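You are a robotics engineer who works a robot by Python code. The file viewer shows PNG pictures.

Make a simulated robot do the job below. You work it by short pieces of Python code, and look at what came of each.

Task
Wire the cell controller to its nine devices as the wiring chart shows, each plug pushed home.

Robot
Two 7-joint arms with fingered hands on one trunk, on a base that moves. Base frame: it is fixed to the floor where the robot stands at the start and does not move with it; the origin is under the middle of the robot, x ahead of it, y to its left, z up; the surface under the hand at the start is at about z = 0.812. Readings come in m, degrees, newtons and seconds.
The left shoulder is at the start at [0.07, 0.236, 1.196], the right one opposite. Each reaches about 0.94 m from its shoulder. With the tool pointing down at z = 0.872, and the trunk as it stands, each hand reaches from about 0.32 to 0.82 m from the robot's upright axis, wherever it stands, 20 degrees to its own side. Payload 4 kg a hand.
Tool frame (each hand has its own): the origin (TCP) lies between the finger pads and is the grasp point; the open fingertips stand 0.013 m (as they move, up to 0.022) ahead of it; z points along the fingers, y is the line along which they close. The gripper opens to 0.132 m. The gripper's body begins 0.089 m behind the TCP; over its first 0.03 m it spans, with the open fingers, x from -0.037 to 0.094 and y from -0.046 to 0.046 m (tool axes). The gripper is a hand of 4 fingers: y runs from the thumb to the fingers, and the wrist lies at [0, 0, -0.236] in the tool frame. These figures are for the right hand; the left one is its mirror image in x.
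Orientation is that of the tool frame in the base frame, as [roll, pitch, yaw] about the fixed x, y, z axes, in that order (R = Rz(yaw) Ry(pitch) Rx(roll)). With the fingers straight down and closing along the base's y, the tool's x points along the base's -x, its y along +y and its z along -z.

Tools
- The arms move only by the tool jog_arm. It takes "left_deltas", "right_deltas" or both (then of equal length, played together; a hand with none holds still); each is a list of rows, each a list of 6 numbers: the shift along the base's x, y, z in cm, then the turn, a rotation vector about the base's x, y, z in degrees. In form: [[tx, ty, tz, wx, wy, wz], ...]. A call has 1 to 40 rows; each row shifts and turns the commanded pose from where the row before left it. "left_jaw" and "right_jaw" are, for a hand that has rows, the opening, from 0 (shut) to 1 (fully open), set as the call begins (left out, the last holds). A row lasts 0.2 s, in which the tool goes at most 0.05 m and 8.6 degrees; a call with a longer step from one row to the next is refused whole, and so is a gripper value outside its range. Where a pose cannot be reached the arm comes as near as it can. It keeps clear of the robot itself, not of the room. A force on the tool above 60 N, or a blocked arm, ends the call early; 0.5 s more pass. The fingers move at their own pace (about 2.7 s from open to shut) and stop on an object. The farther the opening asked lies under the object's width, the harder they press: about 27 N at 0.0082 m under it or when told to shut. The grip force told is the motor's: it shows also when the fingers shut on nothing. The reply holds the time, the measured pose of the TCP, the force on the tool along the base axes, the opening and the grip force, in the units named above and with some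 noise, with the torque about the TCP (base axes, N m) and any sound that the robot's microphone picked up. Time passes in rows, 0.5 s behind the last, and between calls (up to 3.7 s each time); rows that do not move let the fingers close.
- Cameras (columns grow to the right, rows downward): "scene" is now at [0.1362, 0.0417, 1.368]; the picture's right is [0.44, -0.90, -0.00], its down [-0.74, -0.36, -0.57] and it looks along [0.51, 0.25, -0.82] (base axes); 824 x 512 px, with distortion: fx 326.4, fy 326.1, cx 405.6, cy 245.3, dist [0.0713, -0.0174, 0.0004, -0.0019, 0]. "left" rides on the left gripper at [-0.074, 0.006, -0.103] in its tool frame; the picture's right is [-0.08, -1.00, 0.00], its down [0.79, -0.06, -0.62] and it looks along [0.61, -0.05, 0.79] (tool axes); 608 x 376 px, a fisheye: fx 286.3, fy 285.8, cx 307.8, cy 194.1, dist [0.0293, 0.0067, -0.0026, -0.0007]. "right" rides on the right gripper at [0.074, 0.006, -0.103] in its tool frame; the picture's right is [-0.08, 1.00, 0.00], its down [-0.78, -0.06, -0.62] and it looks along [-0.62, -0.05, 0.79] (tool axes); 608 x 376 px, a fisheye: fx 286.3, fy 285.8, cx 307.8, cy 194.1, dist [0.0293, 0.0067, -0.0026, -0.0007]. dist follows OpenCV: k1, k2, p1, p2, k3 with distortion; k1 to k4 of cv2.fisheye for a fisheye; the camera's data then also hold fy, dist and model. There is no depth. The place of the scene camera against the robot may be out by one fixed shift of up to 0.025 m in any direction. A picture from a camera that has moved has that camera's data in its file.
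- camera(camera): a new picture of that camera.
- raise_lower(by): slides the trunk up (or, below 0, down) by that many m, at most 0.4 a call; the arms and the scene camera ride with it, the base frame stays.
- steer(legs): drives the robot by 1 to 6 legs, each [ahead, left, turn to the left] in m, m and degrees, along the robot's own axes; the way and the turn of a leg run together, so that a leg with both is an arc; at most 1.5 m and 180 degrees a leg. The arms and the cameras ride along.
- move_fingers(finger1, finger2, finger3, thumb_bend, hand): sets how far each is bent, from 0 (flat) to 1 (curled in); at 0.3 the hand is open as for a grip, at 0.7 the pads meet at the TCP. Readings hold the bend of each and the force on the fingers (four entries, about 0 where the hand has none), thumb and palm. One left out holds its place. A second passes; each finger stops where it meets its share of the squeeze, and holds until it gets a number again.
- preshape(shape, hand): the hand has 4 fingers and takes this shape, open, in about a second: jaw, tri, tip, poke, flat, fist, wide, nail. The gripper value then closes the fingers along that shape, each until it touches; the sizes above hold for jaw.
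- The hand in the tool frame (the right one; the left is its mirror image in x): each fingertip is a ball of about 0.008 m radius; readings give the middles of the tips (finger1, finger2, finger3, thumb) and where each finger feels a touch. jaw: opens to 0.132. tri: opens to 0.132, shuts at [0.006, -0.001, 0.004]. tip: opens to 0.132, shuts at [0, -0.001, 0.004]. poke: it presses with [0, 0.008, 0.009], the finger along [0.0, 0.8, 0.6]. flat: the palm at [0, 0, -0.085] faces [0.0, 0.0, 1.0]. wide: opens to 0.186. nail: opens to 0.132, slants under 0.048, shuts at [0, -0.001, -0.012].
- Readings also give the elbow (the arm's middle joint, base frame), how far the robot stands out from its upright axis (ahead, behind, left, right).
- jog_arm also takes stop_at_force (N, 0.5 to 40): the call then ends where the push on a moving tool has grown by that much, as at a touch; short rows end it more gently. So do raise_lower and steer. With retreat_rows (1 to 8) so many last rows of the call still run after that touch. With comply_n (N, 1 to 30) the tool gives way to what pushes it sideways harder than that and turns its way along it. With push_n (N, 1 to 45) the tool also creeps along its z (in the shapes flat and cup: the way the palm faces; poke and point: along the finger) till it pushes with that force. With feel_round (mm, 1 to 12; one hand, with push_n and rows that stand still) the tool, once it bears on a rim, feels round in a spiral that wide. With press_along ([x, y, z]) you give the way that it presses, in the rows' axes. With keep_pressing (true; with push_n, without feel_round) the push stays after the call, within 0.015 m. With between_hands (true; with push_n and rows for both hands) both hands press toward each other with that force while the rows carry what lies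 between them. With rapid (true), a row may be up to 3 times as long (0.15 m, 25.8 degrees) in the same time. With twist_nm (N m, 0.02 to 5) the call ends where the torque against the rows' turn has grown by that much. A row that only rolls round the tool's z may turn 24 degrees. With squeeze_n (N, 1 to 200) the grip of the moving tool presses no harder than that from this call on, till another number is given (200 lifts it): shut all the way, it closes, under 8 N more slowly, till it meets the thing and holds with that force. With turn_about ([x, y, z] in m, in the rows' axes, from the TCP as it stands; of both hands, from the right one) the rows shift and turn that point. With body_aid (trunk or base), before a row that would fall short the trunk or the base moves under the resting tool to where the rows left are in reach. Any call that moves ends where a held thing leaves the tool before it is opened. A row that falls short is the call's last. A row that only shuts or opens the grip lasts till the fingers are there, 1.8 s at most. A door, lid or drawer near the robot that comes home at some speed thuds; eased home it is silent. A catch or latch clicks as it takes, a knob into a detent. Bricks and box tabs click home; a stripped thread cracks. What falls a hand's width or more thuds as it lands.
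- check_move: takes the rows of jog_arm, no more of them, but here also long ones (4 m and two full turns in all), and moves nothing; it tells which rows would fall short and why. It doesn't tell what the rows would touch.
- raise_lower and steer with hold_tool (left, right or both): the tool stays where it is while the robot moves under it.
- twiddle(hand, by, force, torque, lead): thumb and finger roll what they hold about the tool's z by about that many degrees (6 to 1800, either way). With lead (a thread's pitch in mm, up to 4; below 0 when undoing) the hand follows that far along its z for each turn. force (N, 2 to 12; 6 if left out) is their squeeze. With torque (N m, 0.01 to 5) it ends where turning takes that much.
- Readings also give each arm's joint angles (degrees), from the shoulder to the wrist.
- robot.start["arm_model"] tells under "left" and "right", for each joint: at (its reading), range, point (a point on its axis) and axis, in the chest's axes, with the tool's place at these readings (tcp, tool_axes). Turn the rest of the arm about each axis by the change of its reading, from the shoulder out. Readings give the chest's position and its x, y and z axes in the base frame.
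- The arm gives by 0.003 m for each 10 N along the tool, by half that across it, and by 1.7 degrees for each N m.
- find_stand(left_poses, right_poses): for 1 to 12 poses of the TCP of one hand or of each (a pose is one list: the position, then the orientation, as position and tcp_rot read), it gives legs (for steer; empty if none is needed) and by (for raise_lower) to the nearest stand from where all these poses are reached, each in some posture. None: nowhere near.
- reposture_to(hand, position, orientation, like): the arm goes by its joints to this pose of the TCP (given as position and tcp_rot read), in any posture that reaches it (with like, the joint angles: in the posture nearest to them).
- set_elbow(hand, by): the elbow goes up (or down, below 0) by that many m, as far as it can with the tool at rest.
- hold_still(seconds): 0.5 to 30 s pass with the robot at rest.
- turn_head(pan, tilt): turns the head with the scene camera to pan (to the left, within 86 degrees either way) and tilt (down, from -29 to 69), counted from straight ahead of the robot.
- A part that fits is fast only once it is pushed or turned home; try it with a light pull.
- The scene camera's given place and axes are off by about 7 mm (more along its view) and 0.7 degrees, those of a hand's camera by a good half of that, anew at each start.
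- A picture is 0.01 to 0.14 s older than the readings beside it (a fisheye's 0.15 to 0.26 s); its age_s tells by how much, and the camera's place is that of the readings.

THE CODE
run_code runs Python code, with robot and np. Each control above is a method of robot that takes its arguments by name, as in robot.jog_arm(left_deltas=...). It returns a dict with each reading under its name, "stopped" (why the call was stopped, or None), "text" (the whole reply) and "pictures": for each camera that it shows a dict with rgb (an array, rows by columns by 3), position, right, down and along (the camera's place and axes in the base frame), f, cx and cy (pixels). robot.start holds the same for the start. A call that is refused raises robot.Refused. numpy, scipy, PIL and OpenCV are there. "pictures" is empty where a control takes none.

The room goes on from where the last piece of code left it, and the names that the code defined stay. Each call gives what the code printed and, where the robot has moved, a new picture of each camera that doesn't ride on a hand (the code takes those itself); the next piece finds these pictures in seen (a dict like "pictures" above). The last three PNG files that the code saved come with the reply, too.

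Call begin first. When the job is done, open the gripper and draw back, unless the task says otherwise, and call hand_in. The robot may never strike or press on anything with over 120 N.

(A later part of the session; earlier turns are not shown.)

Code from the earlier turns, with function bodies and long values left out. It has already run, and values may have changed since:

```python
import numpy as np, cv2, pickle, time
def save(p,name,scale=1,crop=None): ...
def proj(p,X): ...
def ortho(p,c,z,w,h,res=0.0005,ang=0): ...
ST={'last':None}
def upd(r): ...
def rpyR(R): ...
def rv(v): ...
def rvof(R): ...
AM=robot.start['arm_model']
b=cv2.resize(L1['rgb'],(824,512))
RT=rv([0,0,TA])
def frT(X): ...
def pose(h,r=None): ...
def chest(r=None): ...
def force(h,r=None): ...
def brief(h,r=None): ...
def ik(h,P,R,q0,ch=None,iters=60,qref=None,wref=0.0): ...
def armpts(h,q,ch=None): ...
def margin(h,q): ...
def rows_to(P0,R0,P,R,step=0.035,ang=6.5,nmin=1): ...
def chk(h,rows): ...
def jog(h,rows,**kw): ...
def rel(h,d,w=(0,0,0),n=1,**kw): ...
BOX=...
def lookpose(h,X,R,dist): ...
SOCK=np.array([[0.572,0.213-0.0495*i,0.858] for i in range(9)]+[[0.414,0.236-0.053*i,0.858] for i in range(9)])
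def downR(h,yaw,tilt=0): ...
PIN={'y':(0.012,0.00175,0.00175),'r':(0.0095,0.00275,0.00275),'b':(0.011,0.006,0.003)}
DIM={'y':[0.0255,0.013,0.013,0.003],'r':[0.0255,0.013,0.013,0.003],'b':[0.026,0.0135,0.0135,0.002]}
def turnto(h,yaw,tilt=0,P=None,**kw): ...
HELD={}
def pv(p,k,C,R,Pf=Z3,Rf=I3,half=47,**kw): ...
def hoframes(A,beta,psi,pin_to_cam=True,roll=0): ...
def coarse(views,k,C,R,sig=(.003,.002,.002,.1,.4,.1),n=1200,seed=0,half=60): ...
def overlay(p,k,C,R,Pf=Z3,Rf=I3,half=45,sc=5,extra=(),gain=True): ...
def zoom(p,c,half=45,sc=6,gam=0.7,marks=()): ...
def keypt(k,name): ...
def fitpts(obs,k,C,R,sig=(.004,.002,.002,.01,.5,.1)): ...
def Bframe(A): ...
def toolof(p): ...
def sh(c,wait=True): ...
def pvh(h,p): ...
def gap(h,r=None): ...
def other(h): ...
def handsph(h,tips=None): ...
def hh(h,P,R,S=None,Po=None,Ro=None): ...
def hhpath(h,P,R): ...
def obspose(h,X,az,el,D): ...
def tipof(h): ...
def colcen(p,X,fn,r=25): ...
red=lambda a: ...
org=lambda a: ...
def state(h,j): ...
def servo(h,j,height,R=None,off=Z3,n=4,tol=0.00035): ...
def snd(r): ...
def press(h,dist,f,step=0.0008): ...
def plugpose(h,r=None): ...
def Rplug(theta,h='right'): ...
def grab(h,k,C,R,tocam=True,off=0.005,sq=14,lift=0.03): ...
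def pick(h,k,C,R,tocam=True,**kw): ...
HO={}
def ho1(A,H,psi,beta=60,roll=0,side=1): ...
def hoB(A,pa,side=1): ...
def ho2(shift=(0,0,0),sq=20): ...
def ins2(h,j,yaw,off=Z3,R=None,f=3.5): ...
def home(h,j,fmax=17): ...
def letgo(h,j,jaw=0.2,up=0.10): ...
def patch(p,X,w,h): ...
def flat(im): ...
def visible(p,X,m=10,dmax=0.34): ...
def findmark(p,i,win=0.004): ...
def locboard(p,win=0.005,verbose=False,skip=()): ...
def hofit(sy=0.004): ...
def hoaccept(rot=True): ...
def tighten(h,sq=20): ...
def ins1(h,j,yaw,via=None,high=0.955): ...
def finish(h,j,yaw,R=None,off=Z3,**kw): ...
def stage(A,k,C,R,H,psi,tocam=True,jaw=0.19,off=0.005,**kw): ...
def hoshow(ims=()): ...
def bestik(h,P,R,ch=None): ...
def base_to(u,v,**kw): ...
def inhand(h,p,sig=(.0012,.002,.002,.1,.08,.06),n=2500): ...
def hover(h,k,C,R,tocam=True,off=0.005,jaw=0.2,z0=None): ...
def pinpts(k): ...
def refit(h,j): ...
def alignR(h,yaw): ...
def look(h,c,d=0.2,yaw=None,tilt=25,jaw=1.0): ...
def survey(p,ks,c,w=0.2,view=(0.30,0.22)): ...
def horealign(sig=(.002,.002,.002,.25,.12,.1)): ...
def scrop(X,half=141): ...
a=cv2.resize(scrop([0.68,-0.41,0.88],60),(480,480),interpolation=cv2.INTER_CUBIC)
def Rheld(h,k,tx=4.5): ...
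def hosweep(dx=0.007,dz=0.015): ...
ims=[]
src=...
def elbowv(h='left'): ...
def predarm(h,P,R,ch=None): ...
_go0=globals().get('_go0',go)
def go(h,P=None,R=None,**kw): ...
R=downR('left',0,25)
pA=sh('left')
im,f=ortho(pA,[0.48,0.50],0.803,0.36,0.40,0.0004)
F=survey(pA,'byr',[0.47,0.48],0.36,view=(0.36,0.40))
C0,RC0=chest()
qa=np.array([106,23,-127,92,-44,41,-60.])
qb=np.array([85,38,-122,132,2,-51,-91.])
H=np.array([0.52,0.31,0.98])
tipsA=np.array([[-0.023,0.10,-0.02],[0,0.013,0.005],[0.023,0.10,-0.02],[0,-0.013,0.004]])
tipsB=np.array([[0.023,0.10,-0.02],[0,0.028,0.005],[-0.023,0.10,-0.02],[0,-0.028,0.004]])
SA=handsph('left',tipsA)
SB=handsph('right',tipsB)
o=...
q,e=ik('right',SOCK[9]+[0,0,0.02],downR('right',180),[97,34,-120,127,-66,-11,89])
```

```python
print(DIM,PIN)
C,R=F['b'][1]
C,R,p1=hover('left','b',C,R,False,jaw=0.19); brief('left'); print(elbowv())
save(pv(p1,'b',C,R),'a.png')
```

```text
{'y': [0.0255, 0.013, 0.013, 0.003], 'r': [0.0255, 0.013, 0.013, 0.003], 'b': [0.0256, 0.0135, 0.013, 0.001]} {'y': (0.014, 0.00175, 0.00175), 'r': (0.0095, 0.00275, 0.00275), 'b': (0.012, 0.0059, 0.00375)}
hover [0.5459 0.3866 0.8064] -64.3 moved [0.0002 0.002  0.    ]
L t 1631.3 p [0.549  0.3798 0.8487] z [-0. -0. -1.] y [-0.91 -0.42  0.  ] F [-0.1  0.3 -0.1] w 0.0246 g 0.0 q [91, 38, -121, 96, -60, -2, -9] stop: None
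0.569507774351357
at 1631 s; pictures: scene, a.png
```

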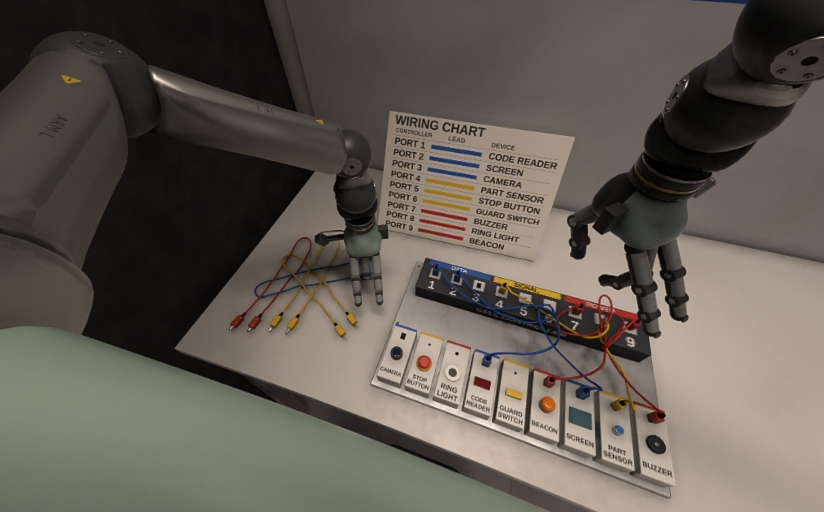

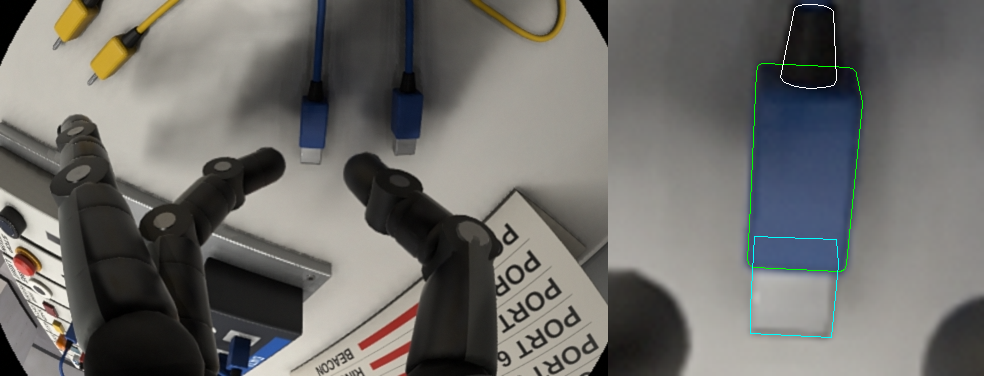

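```python
p2=grab('left','b',C,R,False)
ho1('left',H,45); hoshow([overlay(p1,'b',C,R,half=47,sc=2),overlay(p2,*HELD['left'],*p2['tool'],half=47,sc=2)])
brief('left'); brief('right'); print(elbowv())
```

```text
touch z 0.816 xy err [-0.0012  0.0003] [0.0, 0.0, 0.1, 0.0, 0.0, 0.0]
grip 0.0253 [0.1, 12.6, 0.0, 0.0, 12.6, 0.0]
in hand [-0.0037  0.0004  0.0072] [ 1.    0.01 -0.04] [-0.04  0.02 -1.  ] 
A holds [-0.0033  0.0005  0.0071] [ 0.99  0.03 -0.11] 
B at [  0.5   0.1 -22.2]
B sees shift [-0.4  1.3  1.6] turn [-4.1  0.9 -4.2]
L t 1663.0 p [0.5216 0.3099 0.9826] z [-0.35 -0.36 -0.87] y [ 0.71 -0.7   0.  ] F [-0.3  0.3  0.1] w 0.0948 g 12.7 q [100, 39, -115, 91, -66, 37, 99] stop: None
R t 1663.0 p [0.4949 0.2861 0.9907] z [ 0.66  0.63 -0.4 ] y [-0.3  -0.27 -0.92] F [ 0.  -0.4  0.1] w 0.0317 g 0.0 q [71, 20, -122, 121, 37, -58, -118] stop: None
0.5721332374040696
at 1663 s; pictures: scene, a.png
```

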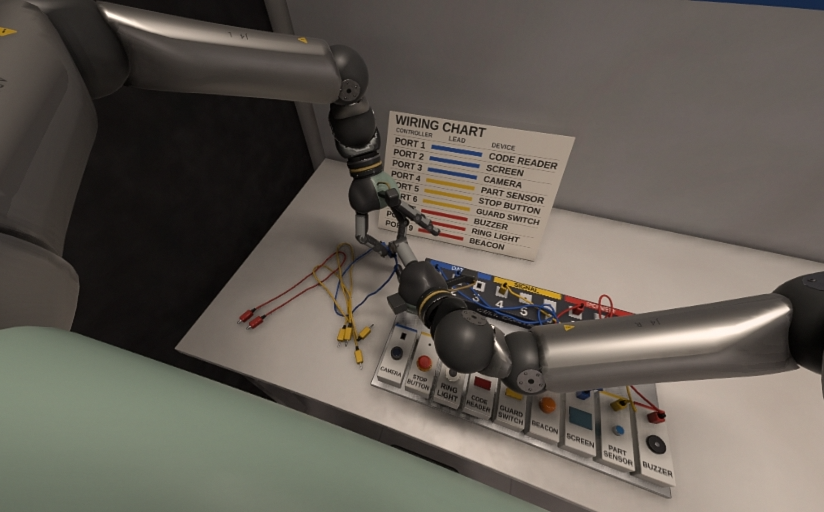

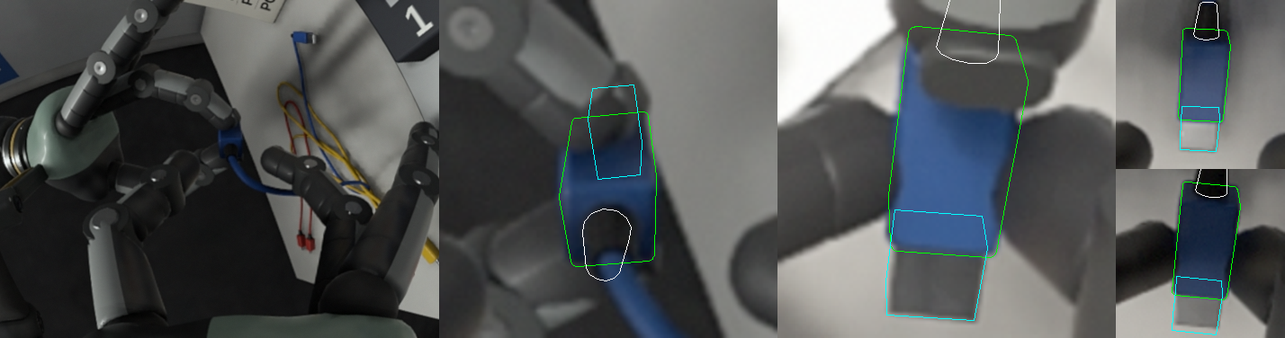

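```python
o=ho2(shift=(0,0.0008,0.0005))
turnto('left',180,0,[0.56,0.44,1.06]); brief('left'); print(elbowv())
ims=ins1('right',9,180,via=[[0.47,0.27,0.97]])
save(np.hstack([ims[0],o[0]]),'a.png',1.0); brief('right')
```

```text
B grip 0.0257 [0.0, 18.0, 0.0, 0.1, 17.8, 0.0] [None, [0.0, 0.0076, 0.0046], None, [-0.0004, -0.0072, 0.0031]] [0.7 0.6 0.1]
Traceback (most recent call last):
  File "code142", line 1, in <module>
    o=ho2(shift=(0,0.0008,0.0005))
RuntimeError: too close (0.004, 'chart', [0.023, 0.08, -0.063])
at 1675 s; pictures: scene
```

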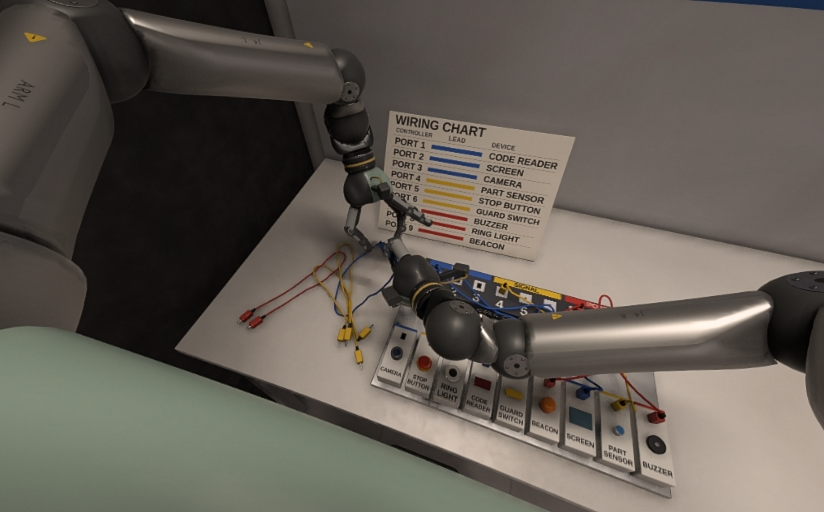

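```python
src='''
def ho3():
    A=HO['A']; B=other(A); k=HELD[A][0]; RB=HO['RB']; P,R=pose(A)
    T=P+[0.01,0.05 if A=='left' else -0.05,0.07]; assert hhpath(A,T,R)>0.005
    go(A,T,step=0.02); del HELD[A]
    HELD[B]=[k,np.array([0,0.0,0.0085]),Rheld(B,k,3)]; p=sh(B)
    Ct,Rt,info,_,_=inhand(B,p,sig=(.0012,.002,.003,.12,.12,.08)); HELD[B]=[k,Ct,Rt]; print('B holds',Ct,Rt[:,0].round(3),Rt[:,1].round(2),info)
    return [overlay(p,*HELD[B],*p['tool'],half=47,sc=4)]
def ho2(shift=(0,0,0),sq=20):
    A=HO['A']; B=other(A); k=HELD[A][0]; C,Rp,RB=HO['C'],HO['Rp'],HO['RB']; PB=C-RB@[0,0,0.0085]+RB@np.array(shift,float)
    dP=PB-HO['pb']['tool'][0]; lat=dP-RB[:,2]*(dP@RB[:,2]); rel(B,lat+0.2*(dP-lat),n=2)
    r=rel(B,0.8*(dP-lat),n=6,stop_at_force=3)
    if r['stopped']: raise RuntimeError('B stopped')
    r=jog(B,[[0]*6]*10,jaw=0.01,squeeze_n=sq); print('B grip',round(gap(B),4),r[B+'_finger forces'],r[B+'_touch'],force(B).round(1))
    if not 0.0235<gap(B)<0.031: raise RuntimeError('bad grip')
    upd(robot.move_fingers(hand=B,finger1=0,finger3=0))
    jog(A,[[0]*6]*6,jaw=0.36); r=rel(A,RB[:,2]*0.04,n=6,stop_at_force=4)
    if r['stopped']: raise RuntimeError('A stopped')
    return ho3()
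'''
open('lib33.py','w').write(src); exec(src)
o=ho3()
turnto('left',180,0,[0.56,0.46,1.08]); brief('left'); print(elbowv())
ims=ins1('right',9,180,via=[[0.47,0.27,0.97]])
save(np.hstack([ims[0],o[0]]),'a.png',1.0); brief('right')
```

```text
B holds [ 0.0005 -0.0001  0.0071] [ 0.032 -0.1    0.994] [ 0.99  0.16 -0.02] 
L t 1679.3 p [0.5594 0.461  1.0797] z [ 0.  0. -1.] y [-0. -1. -0.] F [-0.8 -0.3  0.3] w 0.0487 g 0.0 q [127, 46, -130, 103, -73, 21, 51] stop: None
0.6111677544374399
Traceback (most recent call last):
  File "code143", line 24, in <module>
    ims=ins1('right',9,180,via=[[0.47,0.27,0.97]])
RuntimeError: unreachable: (17 rows) right hand would fall short: row 14, 15, 16 (row 14: the arm would meet the robot's body; short by 0.001 m and 6.0 degrees; another posture of the arm reaches the last pose; with body_aid the robot looks for a place from which the rows are in reach)
at 1679 s; pictures: scene
```

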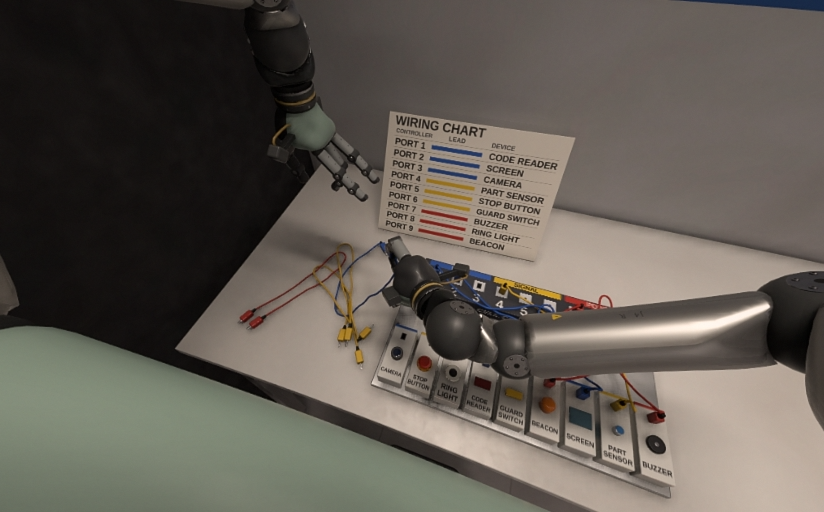

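```python
brief('right')
def chkpath(h,W):
    P0,R0=pose(h); rows=[]
    for P,R in W:
        rows+=rows_to(P0,R0,np.array(P,float),R,0.06,14); P0,R0=np.array(P,float),R
    t=chk(h,rows)['text']; return len(rows),t.split('\n')[0][:400]
def fs(h,W):
    r=robot.find_stand(**{h+'_poses':[np.r_[frT(P),rpyR(RT@R)].tolist() for P,R in W]}); return r['text'][:300]
D=lambda y:downR('right',y)
print(chkpath('right',[([0.47,0.22,0.97],D(-45)),([0.45,0.22,0.97],D(-110)),([0.42,0.24,0.96],D(180)),([0.411,0.245,0.87],D(180))]))
print(chkpath('right',[([0.47,0.17,0.97],D(-45)),([0.45,0.17,0.97],D(-110)),([0.42,0.2,0.96],D(180)),([0.411,0.245,0.94],D(180)),([0.411,0.245,0.87],D(180))]))
print(chkpath('right',[([0.50,0.27,0.97],D(-45))]))
print(fs('right',[([0.411,0.245,0.87],D(180)),([0.411,0.245,0.97],D(180))]))
```

```text
R t 1679.3 p [0.5102 0.3013 0.981 ] z [ 0.66  0.63 -0.4 ] y [-0.3  -0.27 -0.92] F [0.8 0.4 0.1] w 0.1044 g 19.1 q [70, 18, -120, 116, 32, -56, -114] stop: None
(21, 'every row is in reach')
(22, 'every row is in reach')
(6, 'every row is in reach')
legs: []
by: 0.0
at 1679 s; pictures: scene
```

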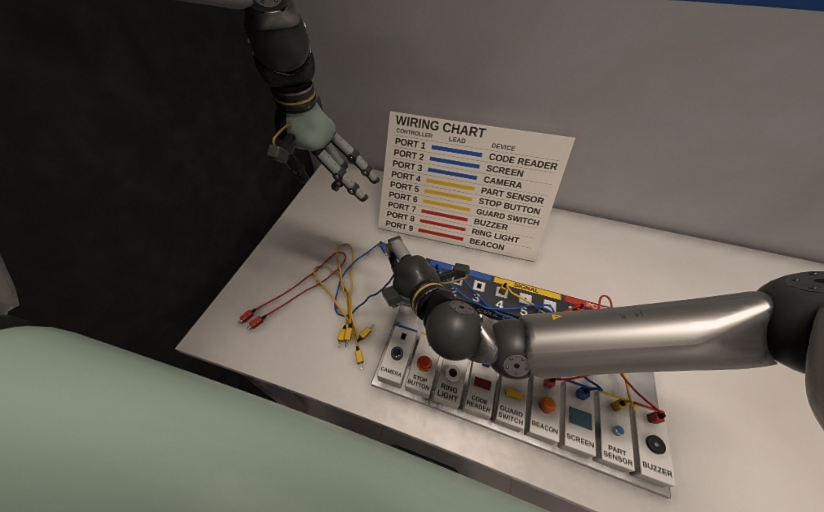

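```python
go('right',[0.48,0.25,0.965],D(-45),step=0.015,ang=4); brief('right')
ims=ins1('right',9,180,via=[[0.44,0.24,0.96]])
save(np.hstack([ims[0],o[0]]),'a.png',1.0); brief('right')
```

```text
R t 1683.6 p [0.4797 0.2493 0.9661] z [-0.    0.01 -1.  ] y [-0.71 -0.71 -0.  ] F [-0.5  0.7  0.4] w 0.1045 g 19.2 q [90, -5, -96, 86, -83, 0, -44] stop: None
holds [0.0001 0.0001 0.0077] [ 0.034 -0.105  0.994] [ 0.998  0.048 -0.029] board 6
F [-0.1  0.3  0.4]
R t 1696.7 p [0.4124 0.247  0.8944] z [-0. -0. -1.] y [-0.01  1.   -0.  ] F [-0.1  0.3  0.4] w 0.1045 g 19.4 q [93, -9, -113, 96, -66, 0, 105] stop: None
at 1697 s; pictures: scene, a.png
```

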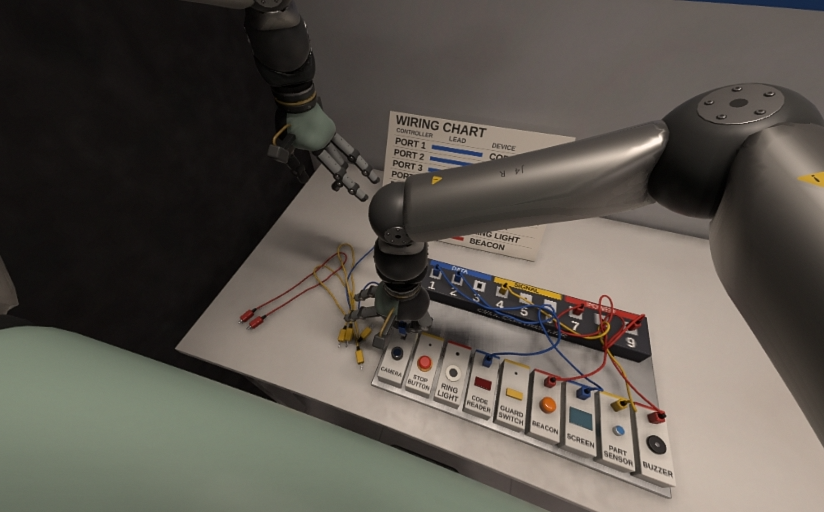

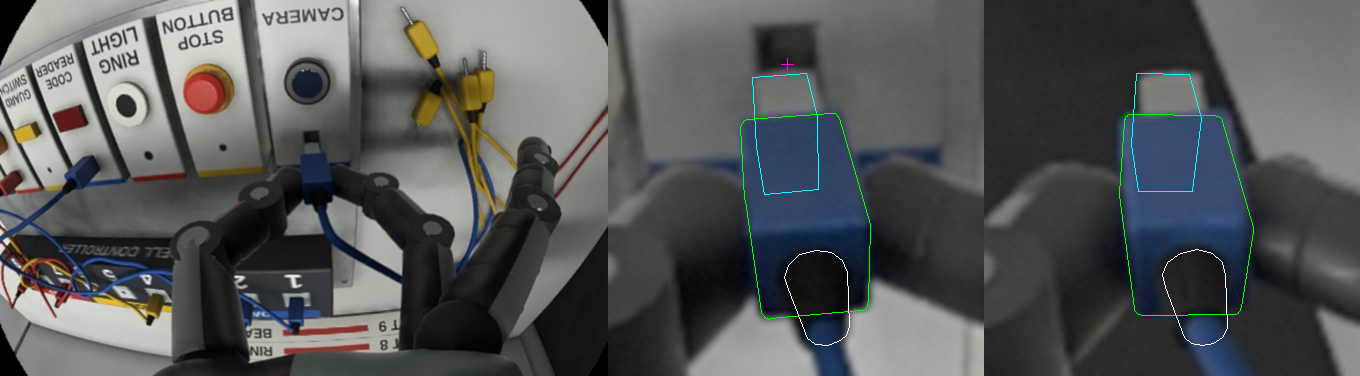

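```python
finish('right',9,180,off=[0,-0.0004,0],jaw=0.19); brief('right')
```

```text
servo [ 1.37 -1.2  12.3 ] 6.8 8
 servo [-0.37 -0.69  2.89] 0.5 7
 servo [-0.3  -0.24  3.13] 0.0 7
 press 4.8 mm F [-1.  -1.1 -0.3] stopped in row 10 (right hand): the force on the tool change []
 tip [ 0.6 -0.4 -1.8] [-0.2  0.  -0.1] 6
  probe [ 0.1 -0.1 -2.8] [ 0.6 -1.4  1.4]
  probe [ 0.4 -0.3 -3.6] [ 0.5 -0.4  2.2]
   [ 0.2 -0.3 -6.4] [ 0.7 -0.9  2.9] []
   [ 0.8 -0.3 -8.4] [ 0.3 -1.   5.7] []
   [  0.5  -0.3 -10.1] [ 1.  -1.1 10.2] []
   [  0.6  -0.2 -13.3] [ 0.9 -0.9  8.7] ['heard: snap']
   [  1.   -0.2 -14.8] [ 0.6 -0.9 11.2] []
   [  0.9  -0.  -15.1] [ 1.6 -2.3 14.3] []
released [] None
R t 1722.3 p [0.4111 0.2426 0.967 ] z [ 0.03  0.11 -0.99] y [-0.04  0.99  0.11] F [-0.3  0.2 -0.1] w 0.0278 g 0.0 q [99, -1, -106, 108, -67, 0, 107] stop: None
at 1722 s; pictures: scene, a.png
```

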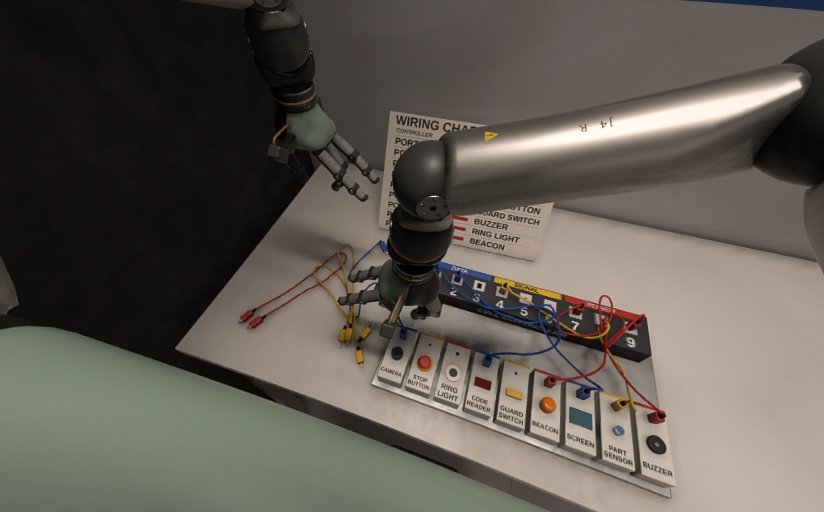

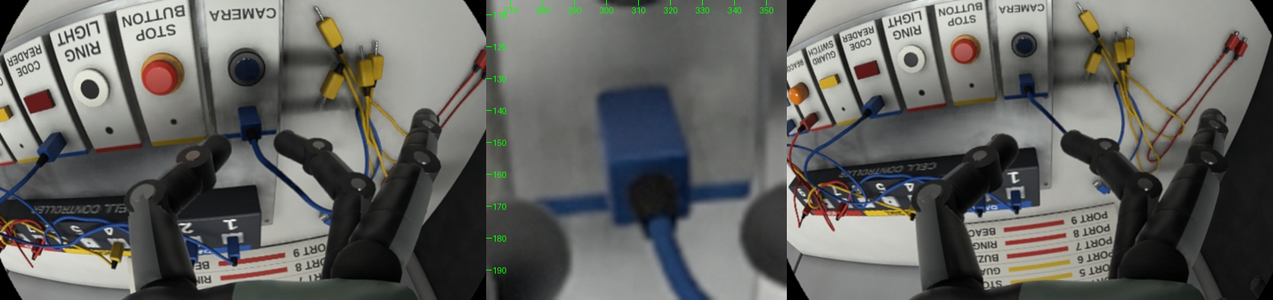

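```python
def rpark():
    P=pose('right')[0]; go('right',[P[0]+0.02,min(P[1],0.2),1.04]); turnto('right',-60,0,[0.50,-0.02,1.10]); brief('right')
rpark()
def lview(c,d=0.26,yaw=180,tilt=22):
    R=downR('left',yaw,tilt); P=lookpose('left',[c[0],c[1],0.805],R,d); turnto('left',yaw,tilt,P,jaw=1.0); jog('left',[[0]*6]*3); p=sh('left'); print('elbow',elbowv().round(3)); return p
pA=lview([0.48,0.42],0.26,180)
F=survey(pA,'byr',[0.48,0.45],0.36,view=(0.40,0.36)); save(pA,'b.png',2.0)
```

```text
R t 1728.3 p [ 0.5004 -0.0211  1.1005] z [-0.  0. -1.] y [-0.87 -0.5   0.  ] F [-0.  -0.3 -0.3] w 0.0278 g 0.1 q [127, 34, -119, 118, -70, 23, -39] stop: None
elbow 0.586
b 0 [0.6454 0.3775 0.8064] -136 [(59, 0.19)] [101.  71.]
y 0 [0.4069 0.33   0.8064] -21 [(63, 0.1)] [151.  41.]
y 1 [0.3854 0.3686 0.8064] 127 [(24, 0.61)] [154. 140.]
y 2 [0.3553 0.3213 0.8065] -145 [(70, 0.1)] [119.  35.]
r 0 [0.3637 0.6005 0.8065] 160 [(70, 0.15)] [105.  36.]
r 1 [0.3566 0.5721 0.8065] 152 [(70, 0.12)] [82. 33.]
at 1732 s; pictures: scene, a.png, b.png
```

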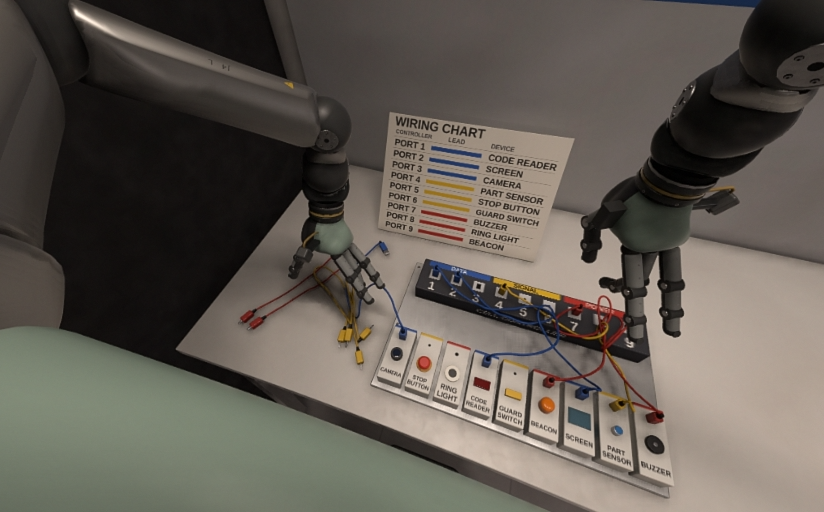

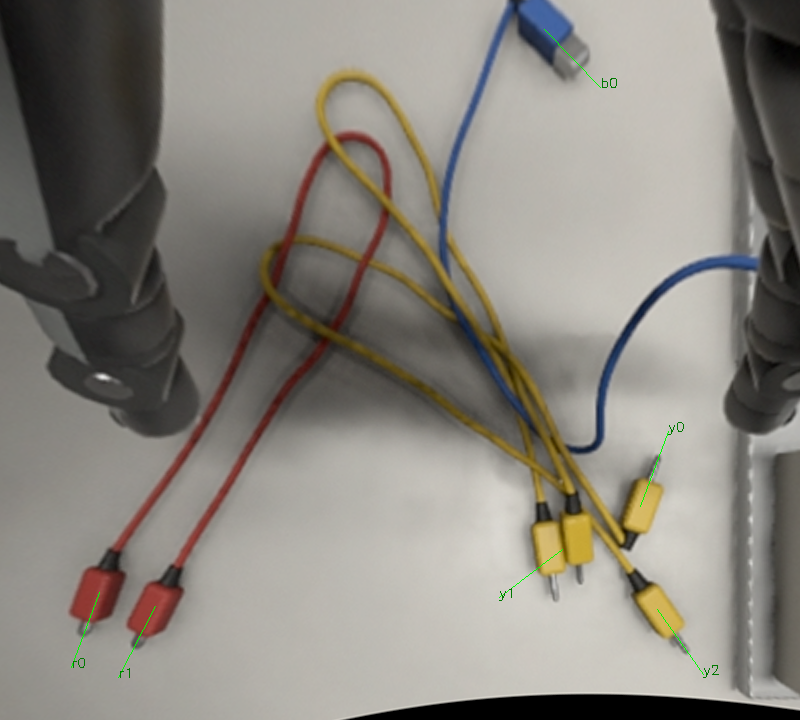

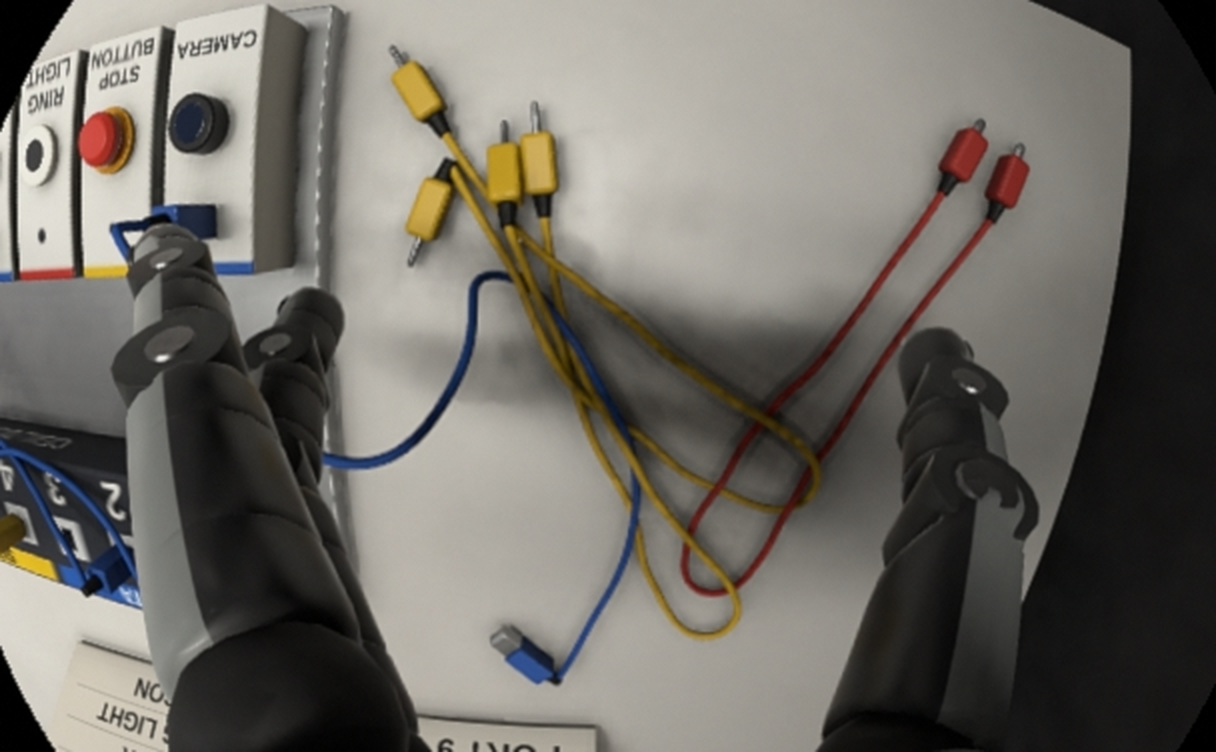

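```python
pB=lview([0.45,0.38],0.17,180,tilt=15)
pC=lview([0.46,0.39],0.17,110,tilt=15)
a,f=ortho(pB,[0.46,0.385],0.805,0.16,0.26,0.00025); b,f=ortho(pC,[0.46,0.385],0.805,0.16,0.26,0.00025)
g=lambda x:(255*(x/255.)**0.7).astype(np.uint8)
save(np.hstack([g(a),g(b)]),'a.png')
```

```text
Traceback (most recent call last):
  File "code148", line 1, in <module>
    pB=lview([0.45,0.38],0.17,180,tilt=15)
  File "code147", line 5, in lview
    R=downR('left',yaw,tilt); P=lookpose('left',[c[0],c[1],0.805],R,d); turnto('left',yaw,tilt,P,jaw=1.0); jog('left',[[0]*6]*3); p=sh('left'); print('elbow',elbowv().round(3)); return p
                                                                        ~~~~~~^^^^^^^^^^^^^^^^^^^^^^^^^^^
RuntimeError: too close (-0.0002, 'devs', [-0.023, 0.099, -0.009])
at 1732 s; pictures: none, as the robot has not moved
```

```python
pB=lview([0.45,0.38],0.205,180,tilt=15)
pC=lview([0.46,0.39],0.19,100,tilt=15)
a,f=ortho(pB,[0.46,0.385],0.805,0.16,0.26,0.00025); b,f=ortho(pC,[0.46,0.385],0.805,0.16,0.26,0.00025)
g=lambda x:(255*(x/255.)**0.7).astype(np.uint8)
save(np.hstack([g(a),g(b)]),'a.png')
```

```text
elbow 0.587
elbow 0.557
at 1739 s; pictures: scene, a.png
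```

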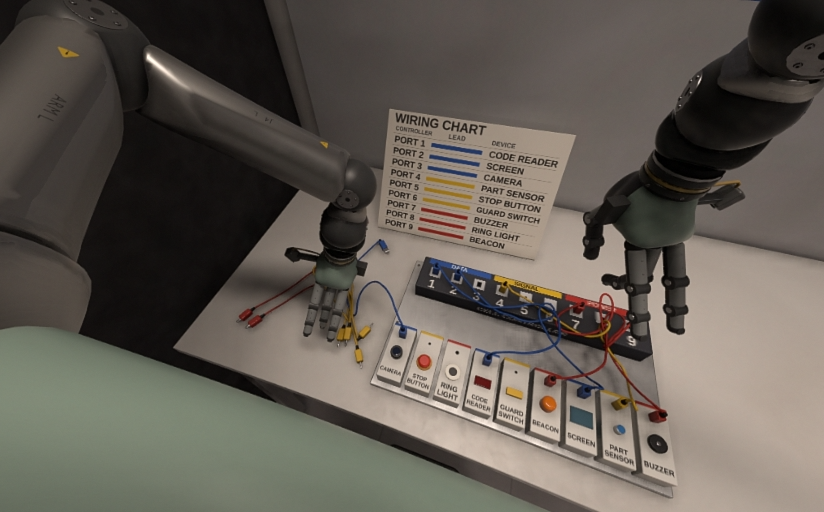

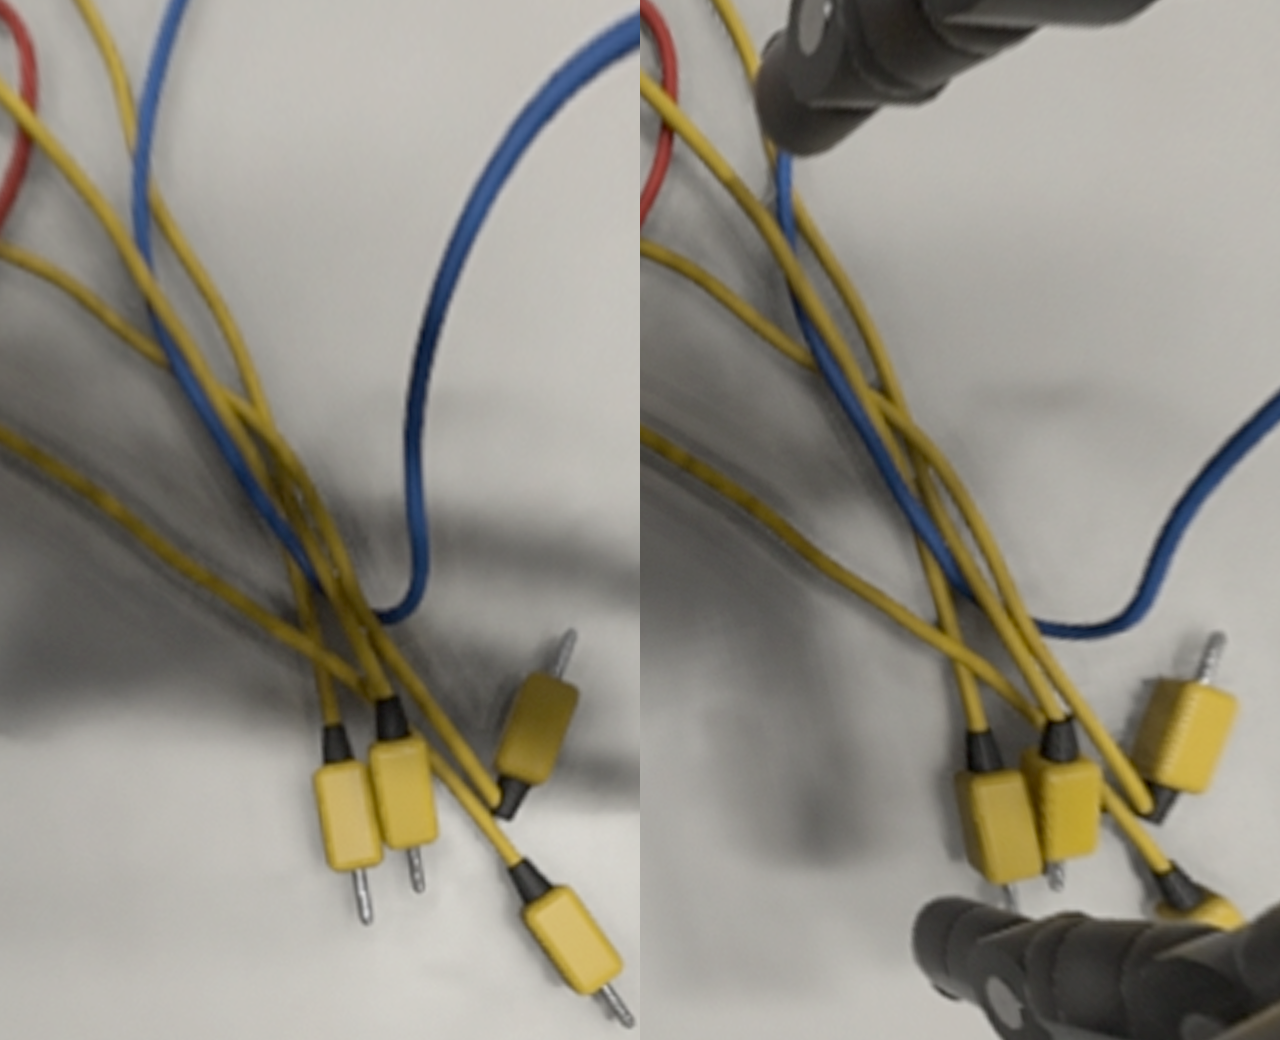

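```python
P,R=p1['tool']; res=0.0002
ys,zs=np.meshgrid(np.arange(0.09,-0.09,-res),np.arange(0.02,-0.09,-res))
X=np.stack([0*ys,ys,zs],-1).reshape(-1,3)@R.T+P; uv=proj(p1,X).astype(np.float32)
im=g(cv2.remap(p1['rgb'],uv[:,0].reshape(ys.shape),uv[:,1].reshape(ys.shape),cv2.INTER_CUBIC)).copy()
S=handsph('left',p1['r']['left_fingertips'])
for s in S:
    if abs(s[0])<0.01 and s[2]>-0.09: cv2.circle(im,(int((0.09-s[1])/res),int((0.02-s[2])/res)),int(s[3]/res),(0,255,0),1)
for y in np.arange(-0.08,0.081,0.02): cv2.putText(im,'%d'%round(y*1000),(int((0.09-y)/res)-8,12),0,0.4,(255,0,0)); cv2.line(im,(int((0.09-y)/res),14),(int((0.09-y)/res),549),(255,150,150),1)
for z in np.arange(-0.08,0.001,0.02): cv2.putText(im,'%d'%round(z*1000),(2,int((0.02-z)/res)),0,0.4,(255,0,0)); cv2.line(im,(20,int((0.02-z)/res)),(899,int((0.02-z)/res)),(255,150,150),1)
save(im,'a.png')
a,f=ortho(pA,[0.40,0.27],0.8495,0.12,0.16,0.00025); a=a.copy()
for v in (0.26,0.27,0.28): cv2.line(a,(int(240-(v-0.27)/0.00025),0),(int(240-(v-0.27)/0.00025),639),(0,255,0),1)
save(a,'b.png')
F=survey(pB,'y',[0.40,0.33],0.12,view=(0.16,0.16)); save(im,'a.png')
```

```text
y 0 [0.4275 0.3753 0.8065] -142 [(22, 0.22)] [55. 38.]
y 1 [0.4071 0.3318 0.8066] -21 [(66, 0.18)] [82. 31.]
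y 2 [0.3908 0.3696 0.8065] 165 [(16, 0.55)] [138. 109.]
y 3 [0.3558 0.3229 0.8063] -144 [(70, 0.09)] [141.  33.]
at 1739 s; pictures: b.png, a.png
```

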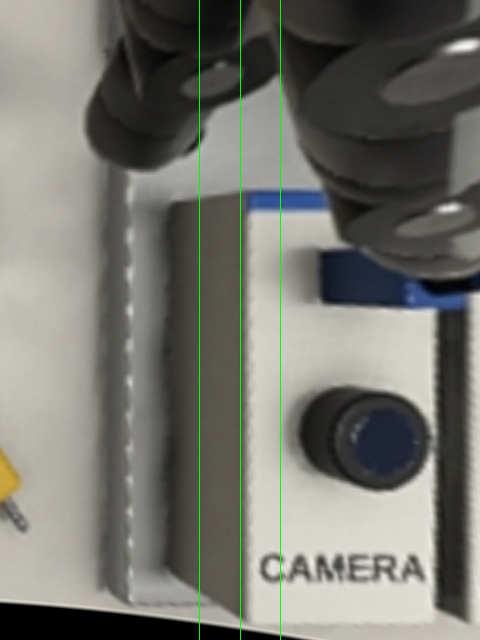

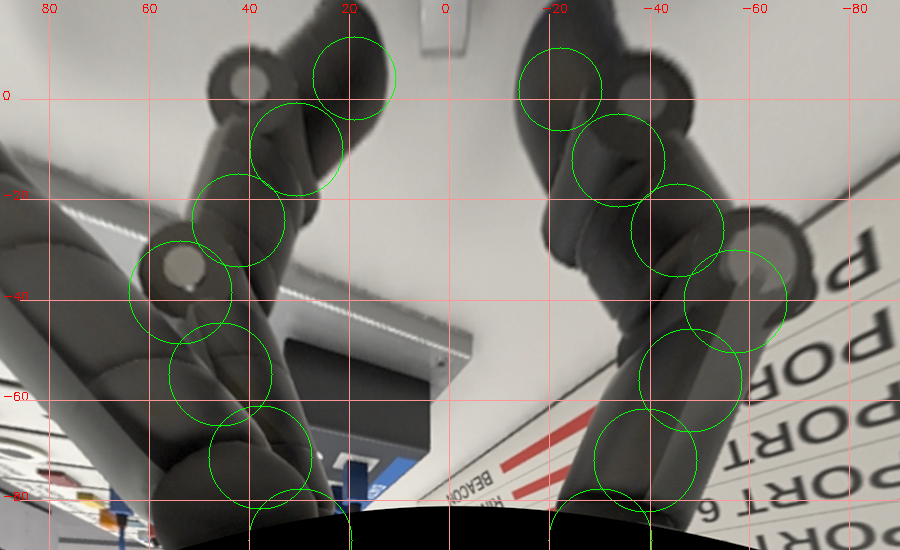

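```python
BOX['devs']=((0.322,-0.228,0.8),(0.434,0.269,0.8505)); BOX['dplugs']=((0.404,-0.21,0.8),(0.418,0.252,0.885)); BOX['knobs']=((0.355,-0.215,0.8),(0.392,0.260,0.878))
C,R=F['y'][1]
go('left',[0.44,0.38,0.95],downR('left',60),jaw=0.17)
C,R,p1=hover('left','y',C,R,True,jaw=0.17); brief('left'); print(elbowv())
save(pv(p1,'y',C,R),'a.png')
```

```text
hover [0.4059 0.3309 0.8067] -23.4 moved [-0.0012 -0.0009  0.0001]
L t 1746.8 p [0.4124 0.3297 0.8494] z [-0.  0. -1.] y [ 0.35  0.94 -0.  ] F [-0.2  0.2 -0.2] w 0.0231 g 0.1 q [92, 38, -126, 122, -59, -16, -122] stop: None
0.5671750360163912
at 1747 s; pictures: scene, a.png
```

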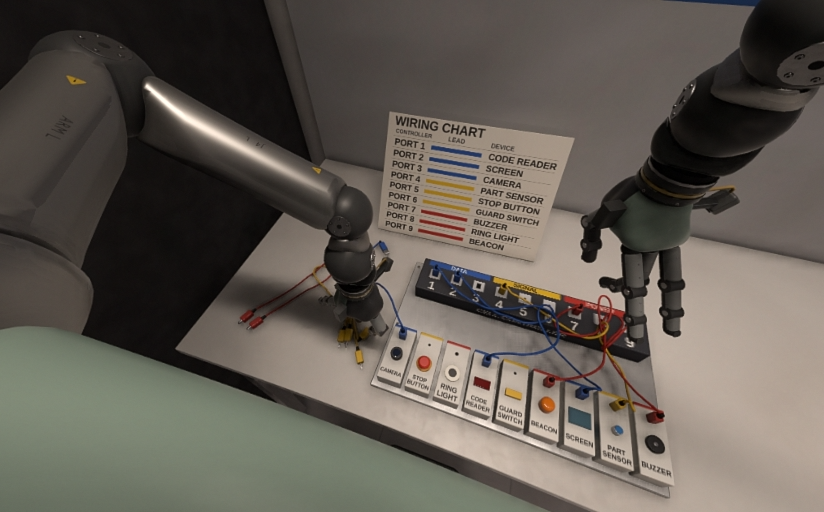

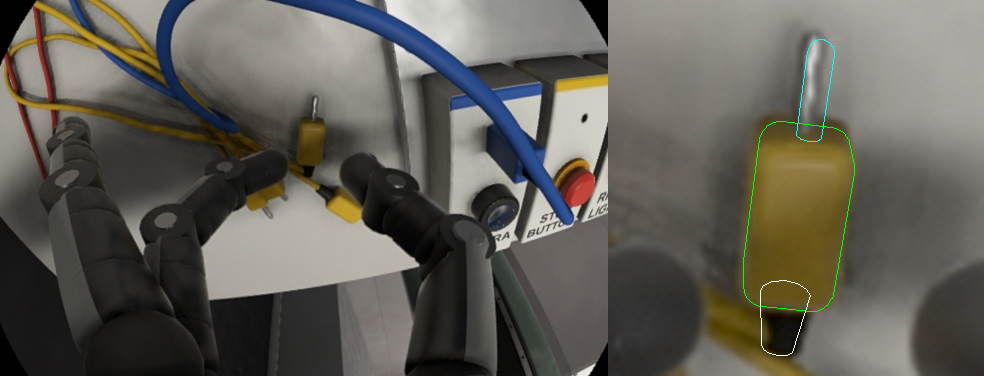

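```python
C=(C+F['y'][1][0])/2; R=rv([0,0,-21.5])
p2=grab('left','y',C,R,True)
H=np.array([0.50,0.31,0.98])
ho1('left',H,45); hoshow([overlay(p1,'y',C,R,half=47,sc=2),overlay(p2,*HELD['left'],*p2['tool'],half=47,sc=2)])
brief('left'); brief('right'); print(elbowv())
```

```text
touch z 0.8161 xy err [-0.0001 -0.0011] [0.0, 2.9, 0.1, 0.1, 3.0, 0.0]
grip 0.0252 [0.1, 12.0, 0.0, 0.0, 12.2, 0.0]
in hand [ 0.0041 -0.0012  0.007 ] [-1.   -0.06  0.07] [-0.07 -0.04 -1.  ] 
A holds [ 0.0046 -0.0014  0.0067] [-0.99 -0.07  0.09] 
B at [  1.5  -1.7 -23.2]
B sees shift [-0.2 -1.4  0.3] turn [ 4.9 -0.2  5.2]
L t 1775.3 p [0.5006 0.3101 0.9808] z [-0.35 -0.36 -0.86] y [-0.71  0.71 -0.  ] F [ 0.2  0.6 -0.3] w 0.1039 g 11.3 q [99, 42, -113, 96, -67, 35, -80] stop: None
R t 1775.3 p [0.4783 0.288  0.9964] z [ 0.63  0.53 -0.57] y [-0.46 -0.35 -0.82] F [ 0.1 -0.3  0. ] w 0.035 g 0.1 q [92, 7, -115, 124, -38, -63, -34] stop: None
0.585861874577198
at 1775 s; pictures: scene, a.png
```

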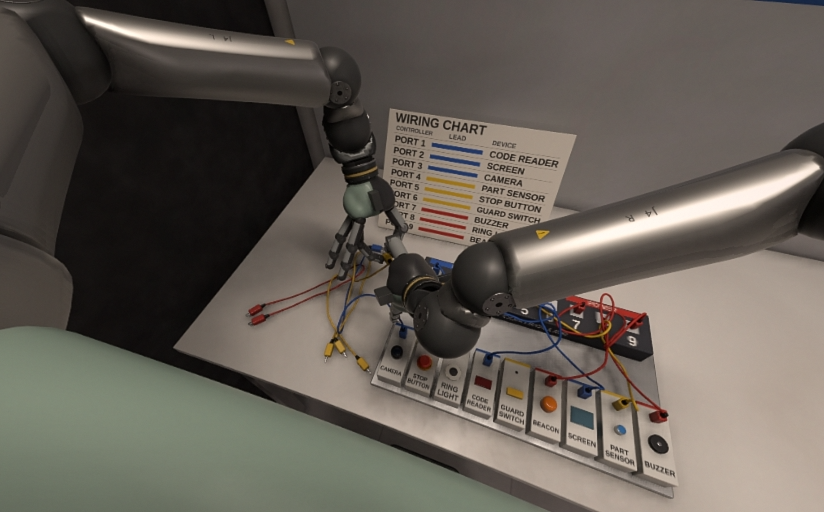

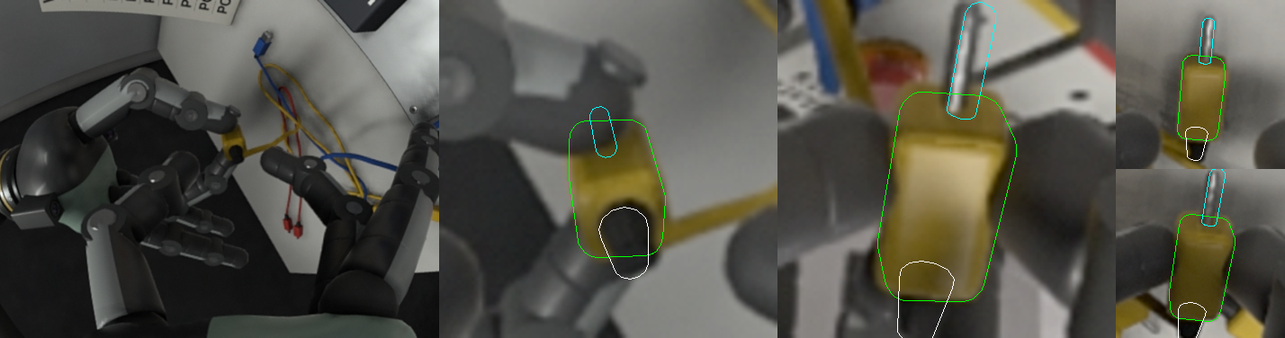

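```python
pb,pa=HO['pb'],HO['pa']
save(np.hstack([zoom(pb,[330,160],110,3),zoom(pa,[290,160],110,3)]),'a.png'); save(np.hstack([g(pb['rgb']),g(pa['rgb'])]),'b.png')
```

```text
at 1775 s; pictures: a.png, b.png
```

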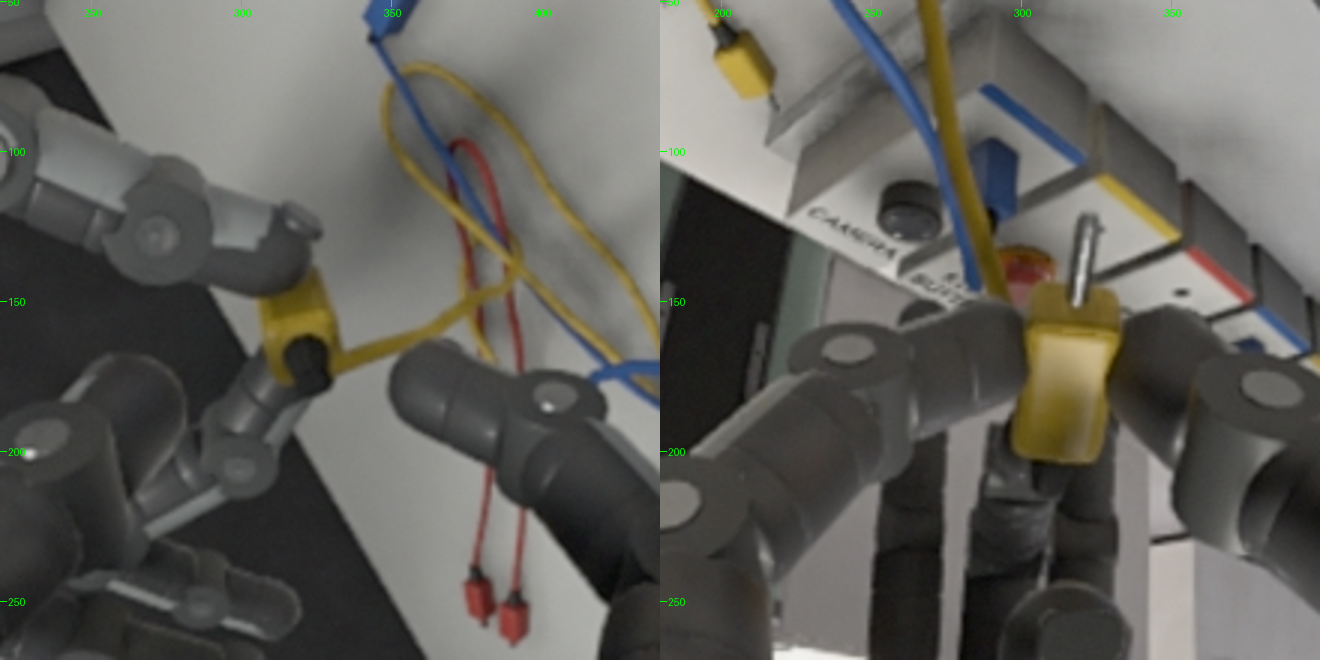

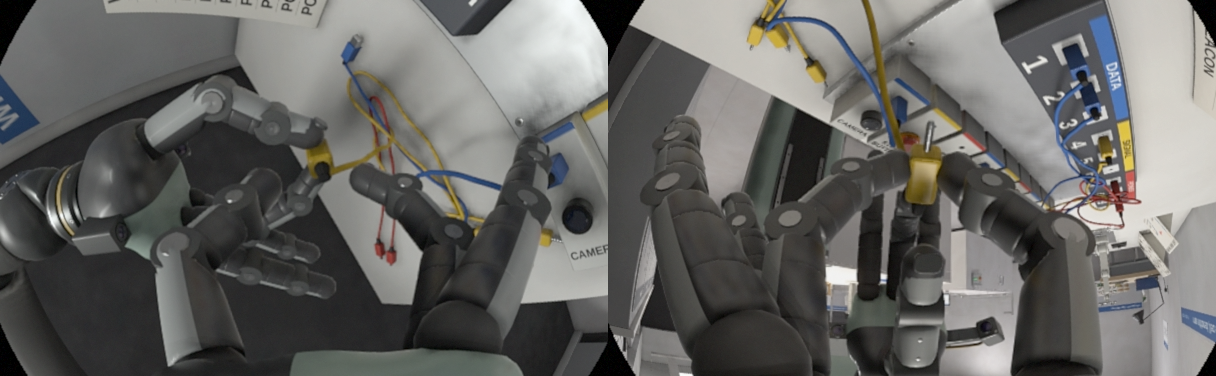

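```python
hosweep(0.009,0.021)
pb,pa=HO['pb'],HO['pa']
save(np.hstack([zoom(pb,[330,160],80,4),zoom(pa,[300,160],80,4)]),'b.png')
```

```text
stopped [0, 0, 0.021] [0.1, 0.0, 0.0, 0.0, 0.1, 0.0]
B at [ 9.7 -1.5 -4.8]
B sees shift [-0.   0.4 -1.1] turn [6.6 0.2 4.6]
at 1779 s; pictures: scene, a.png, b.png
```

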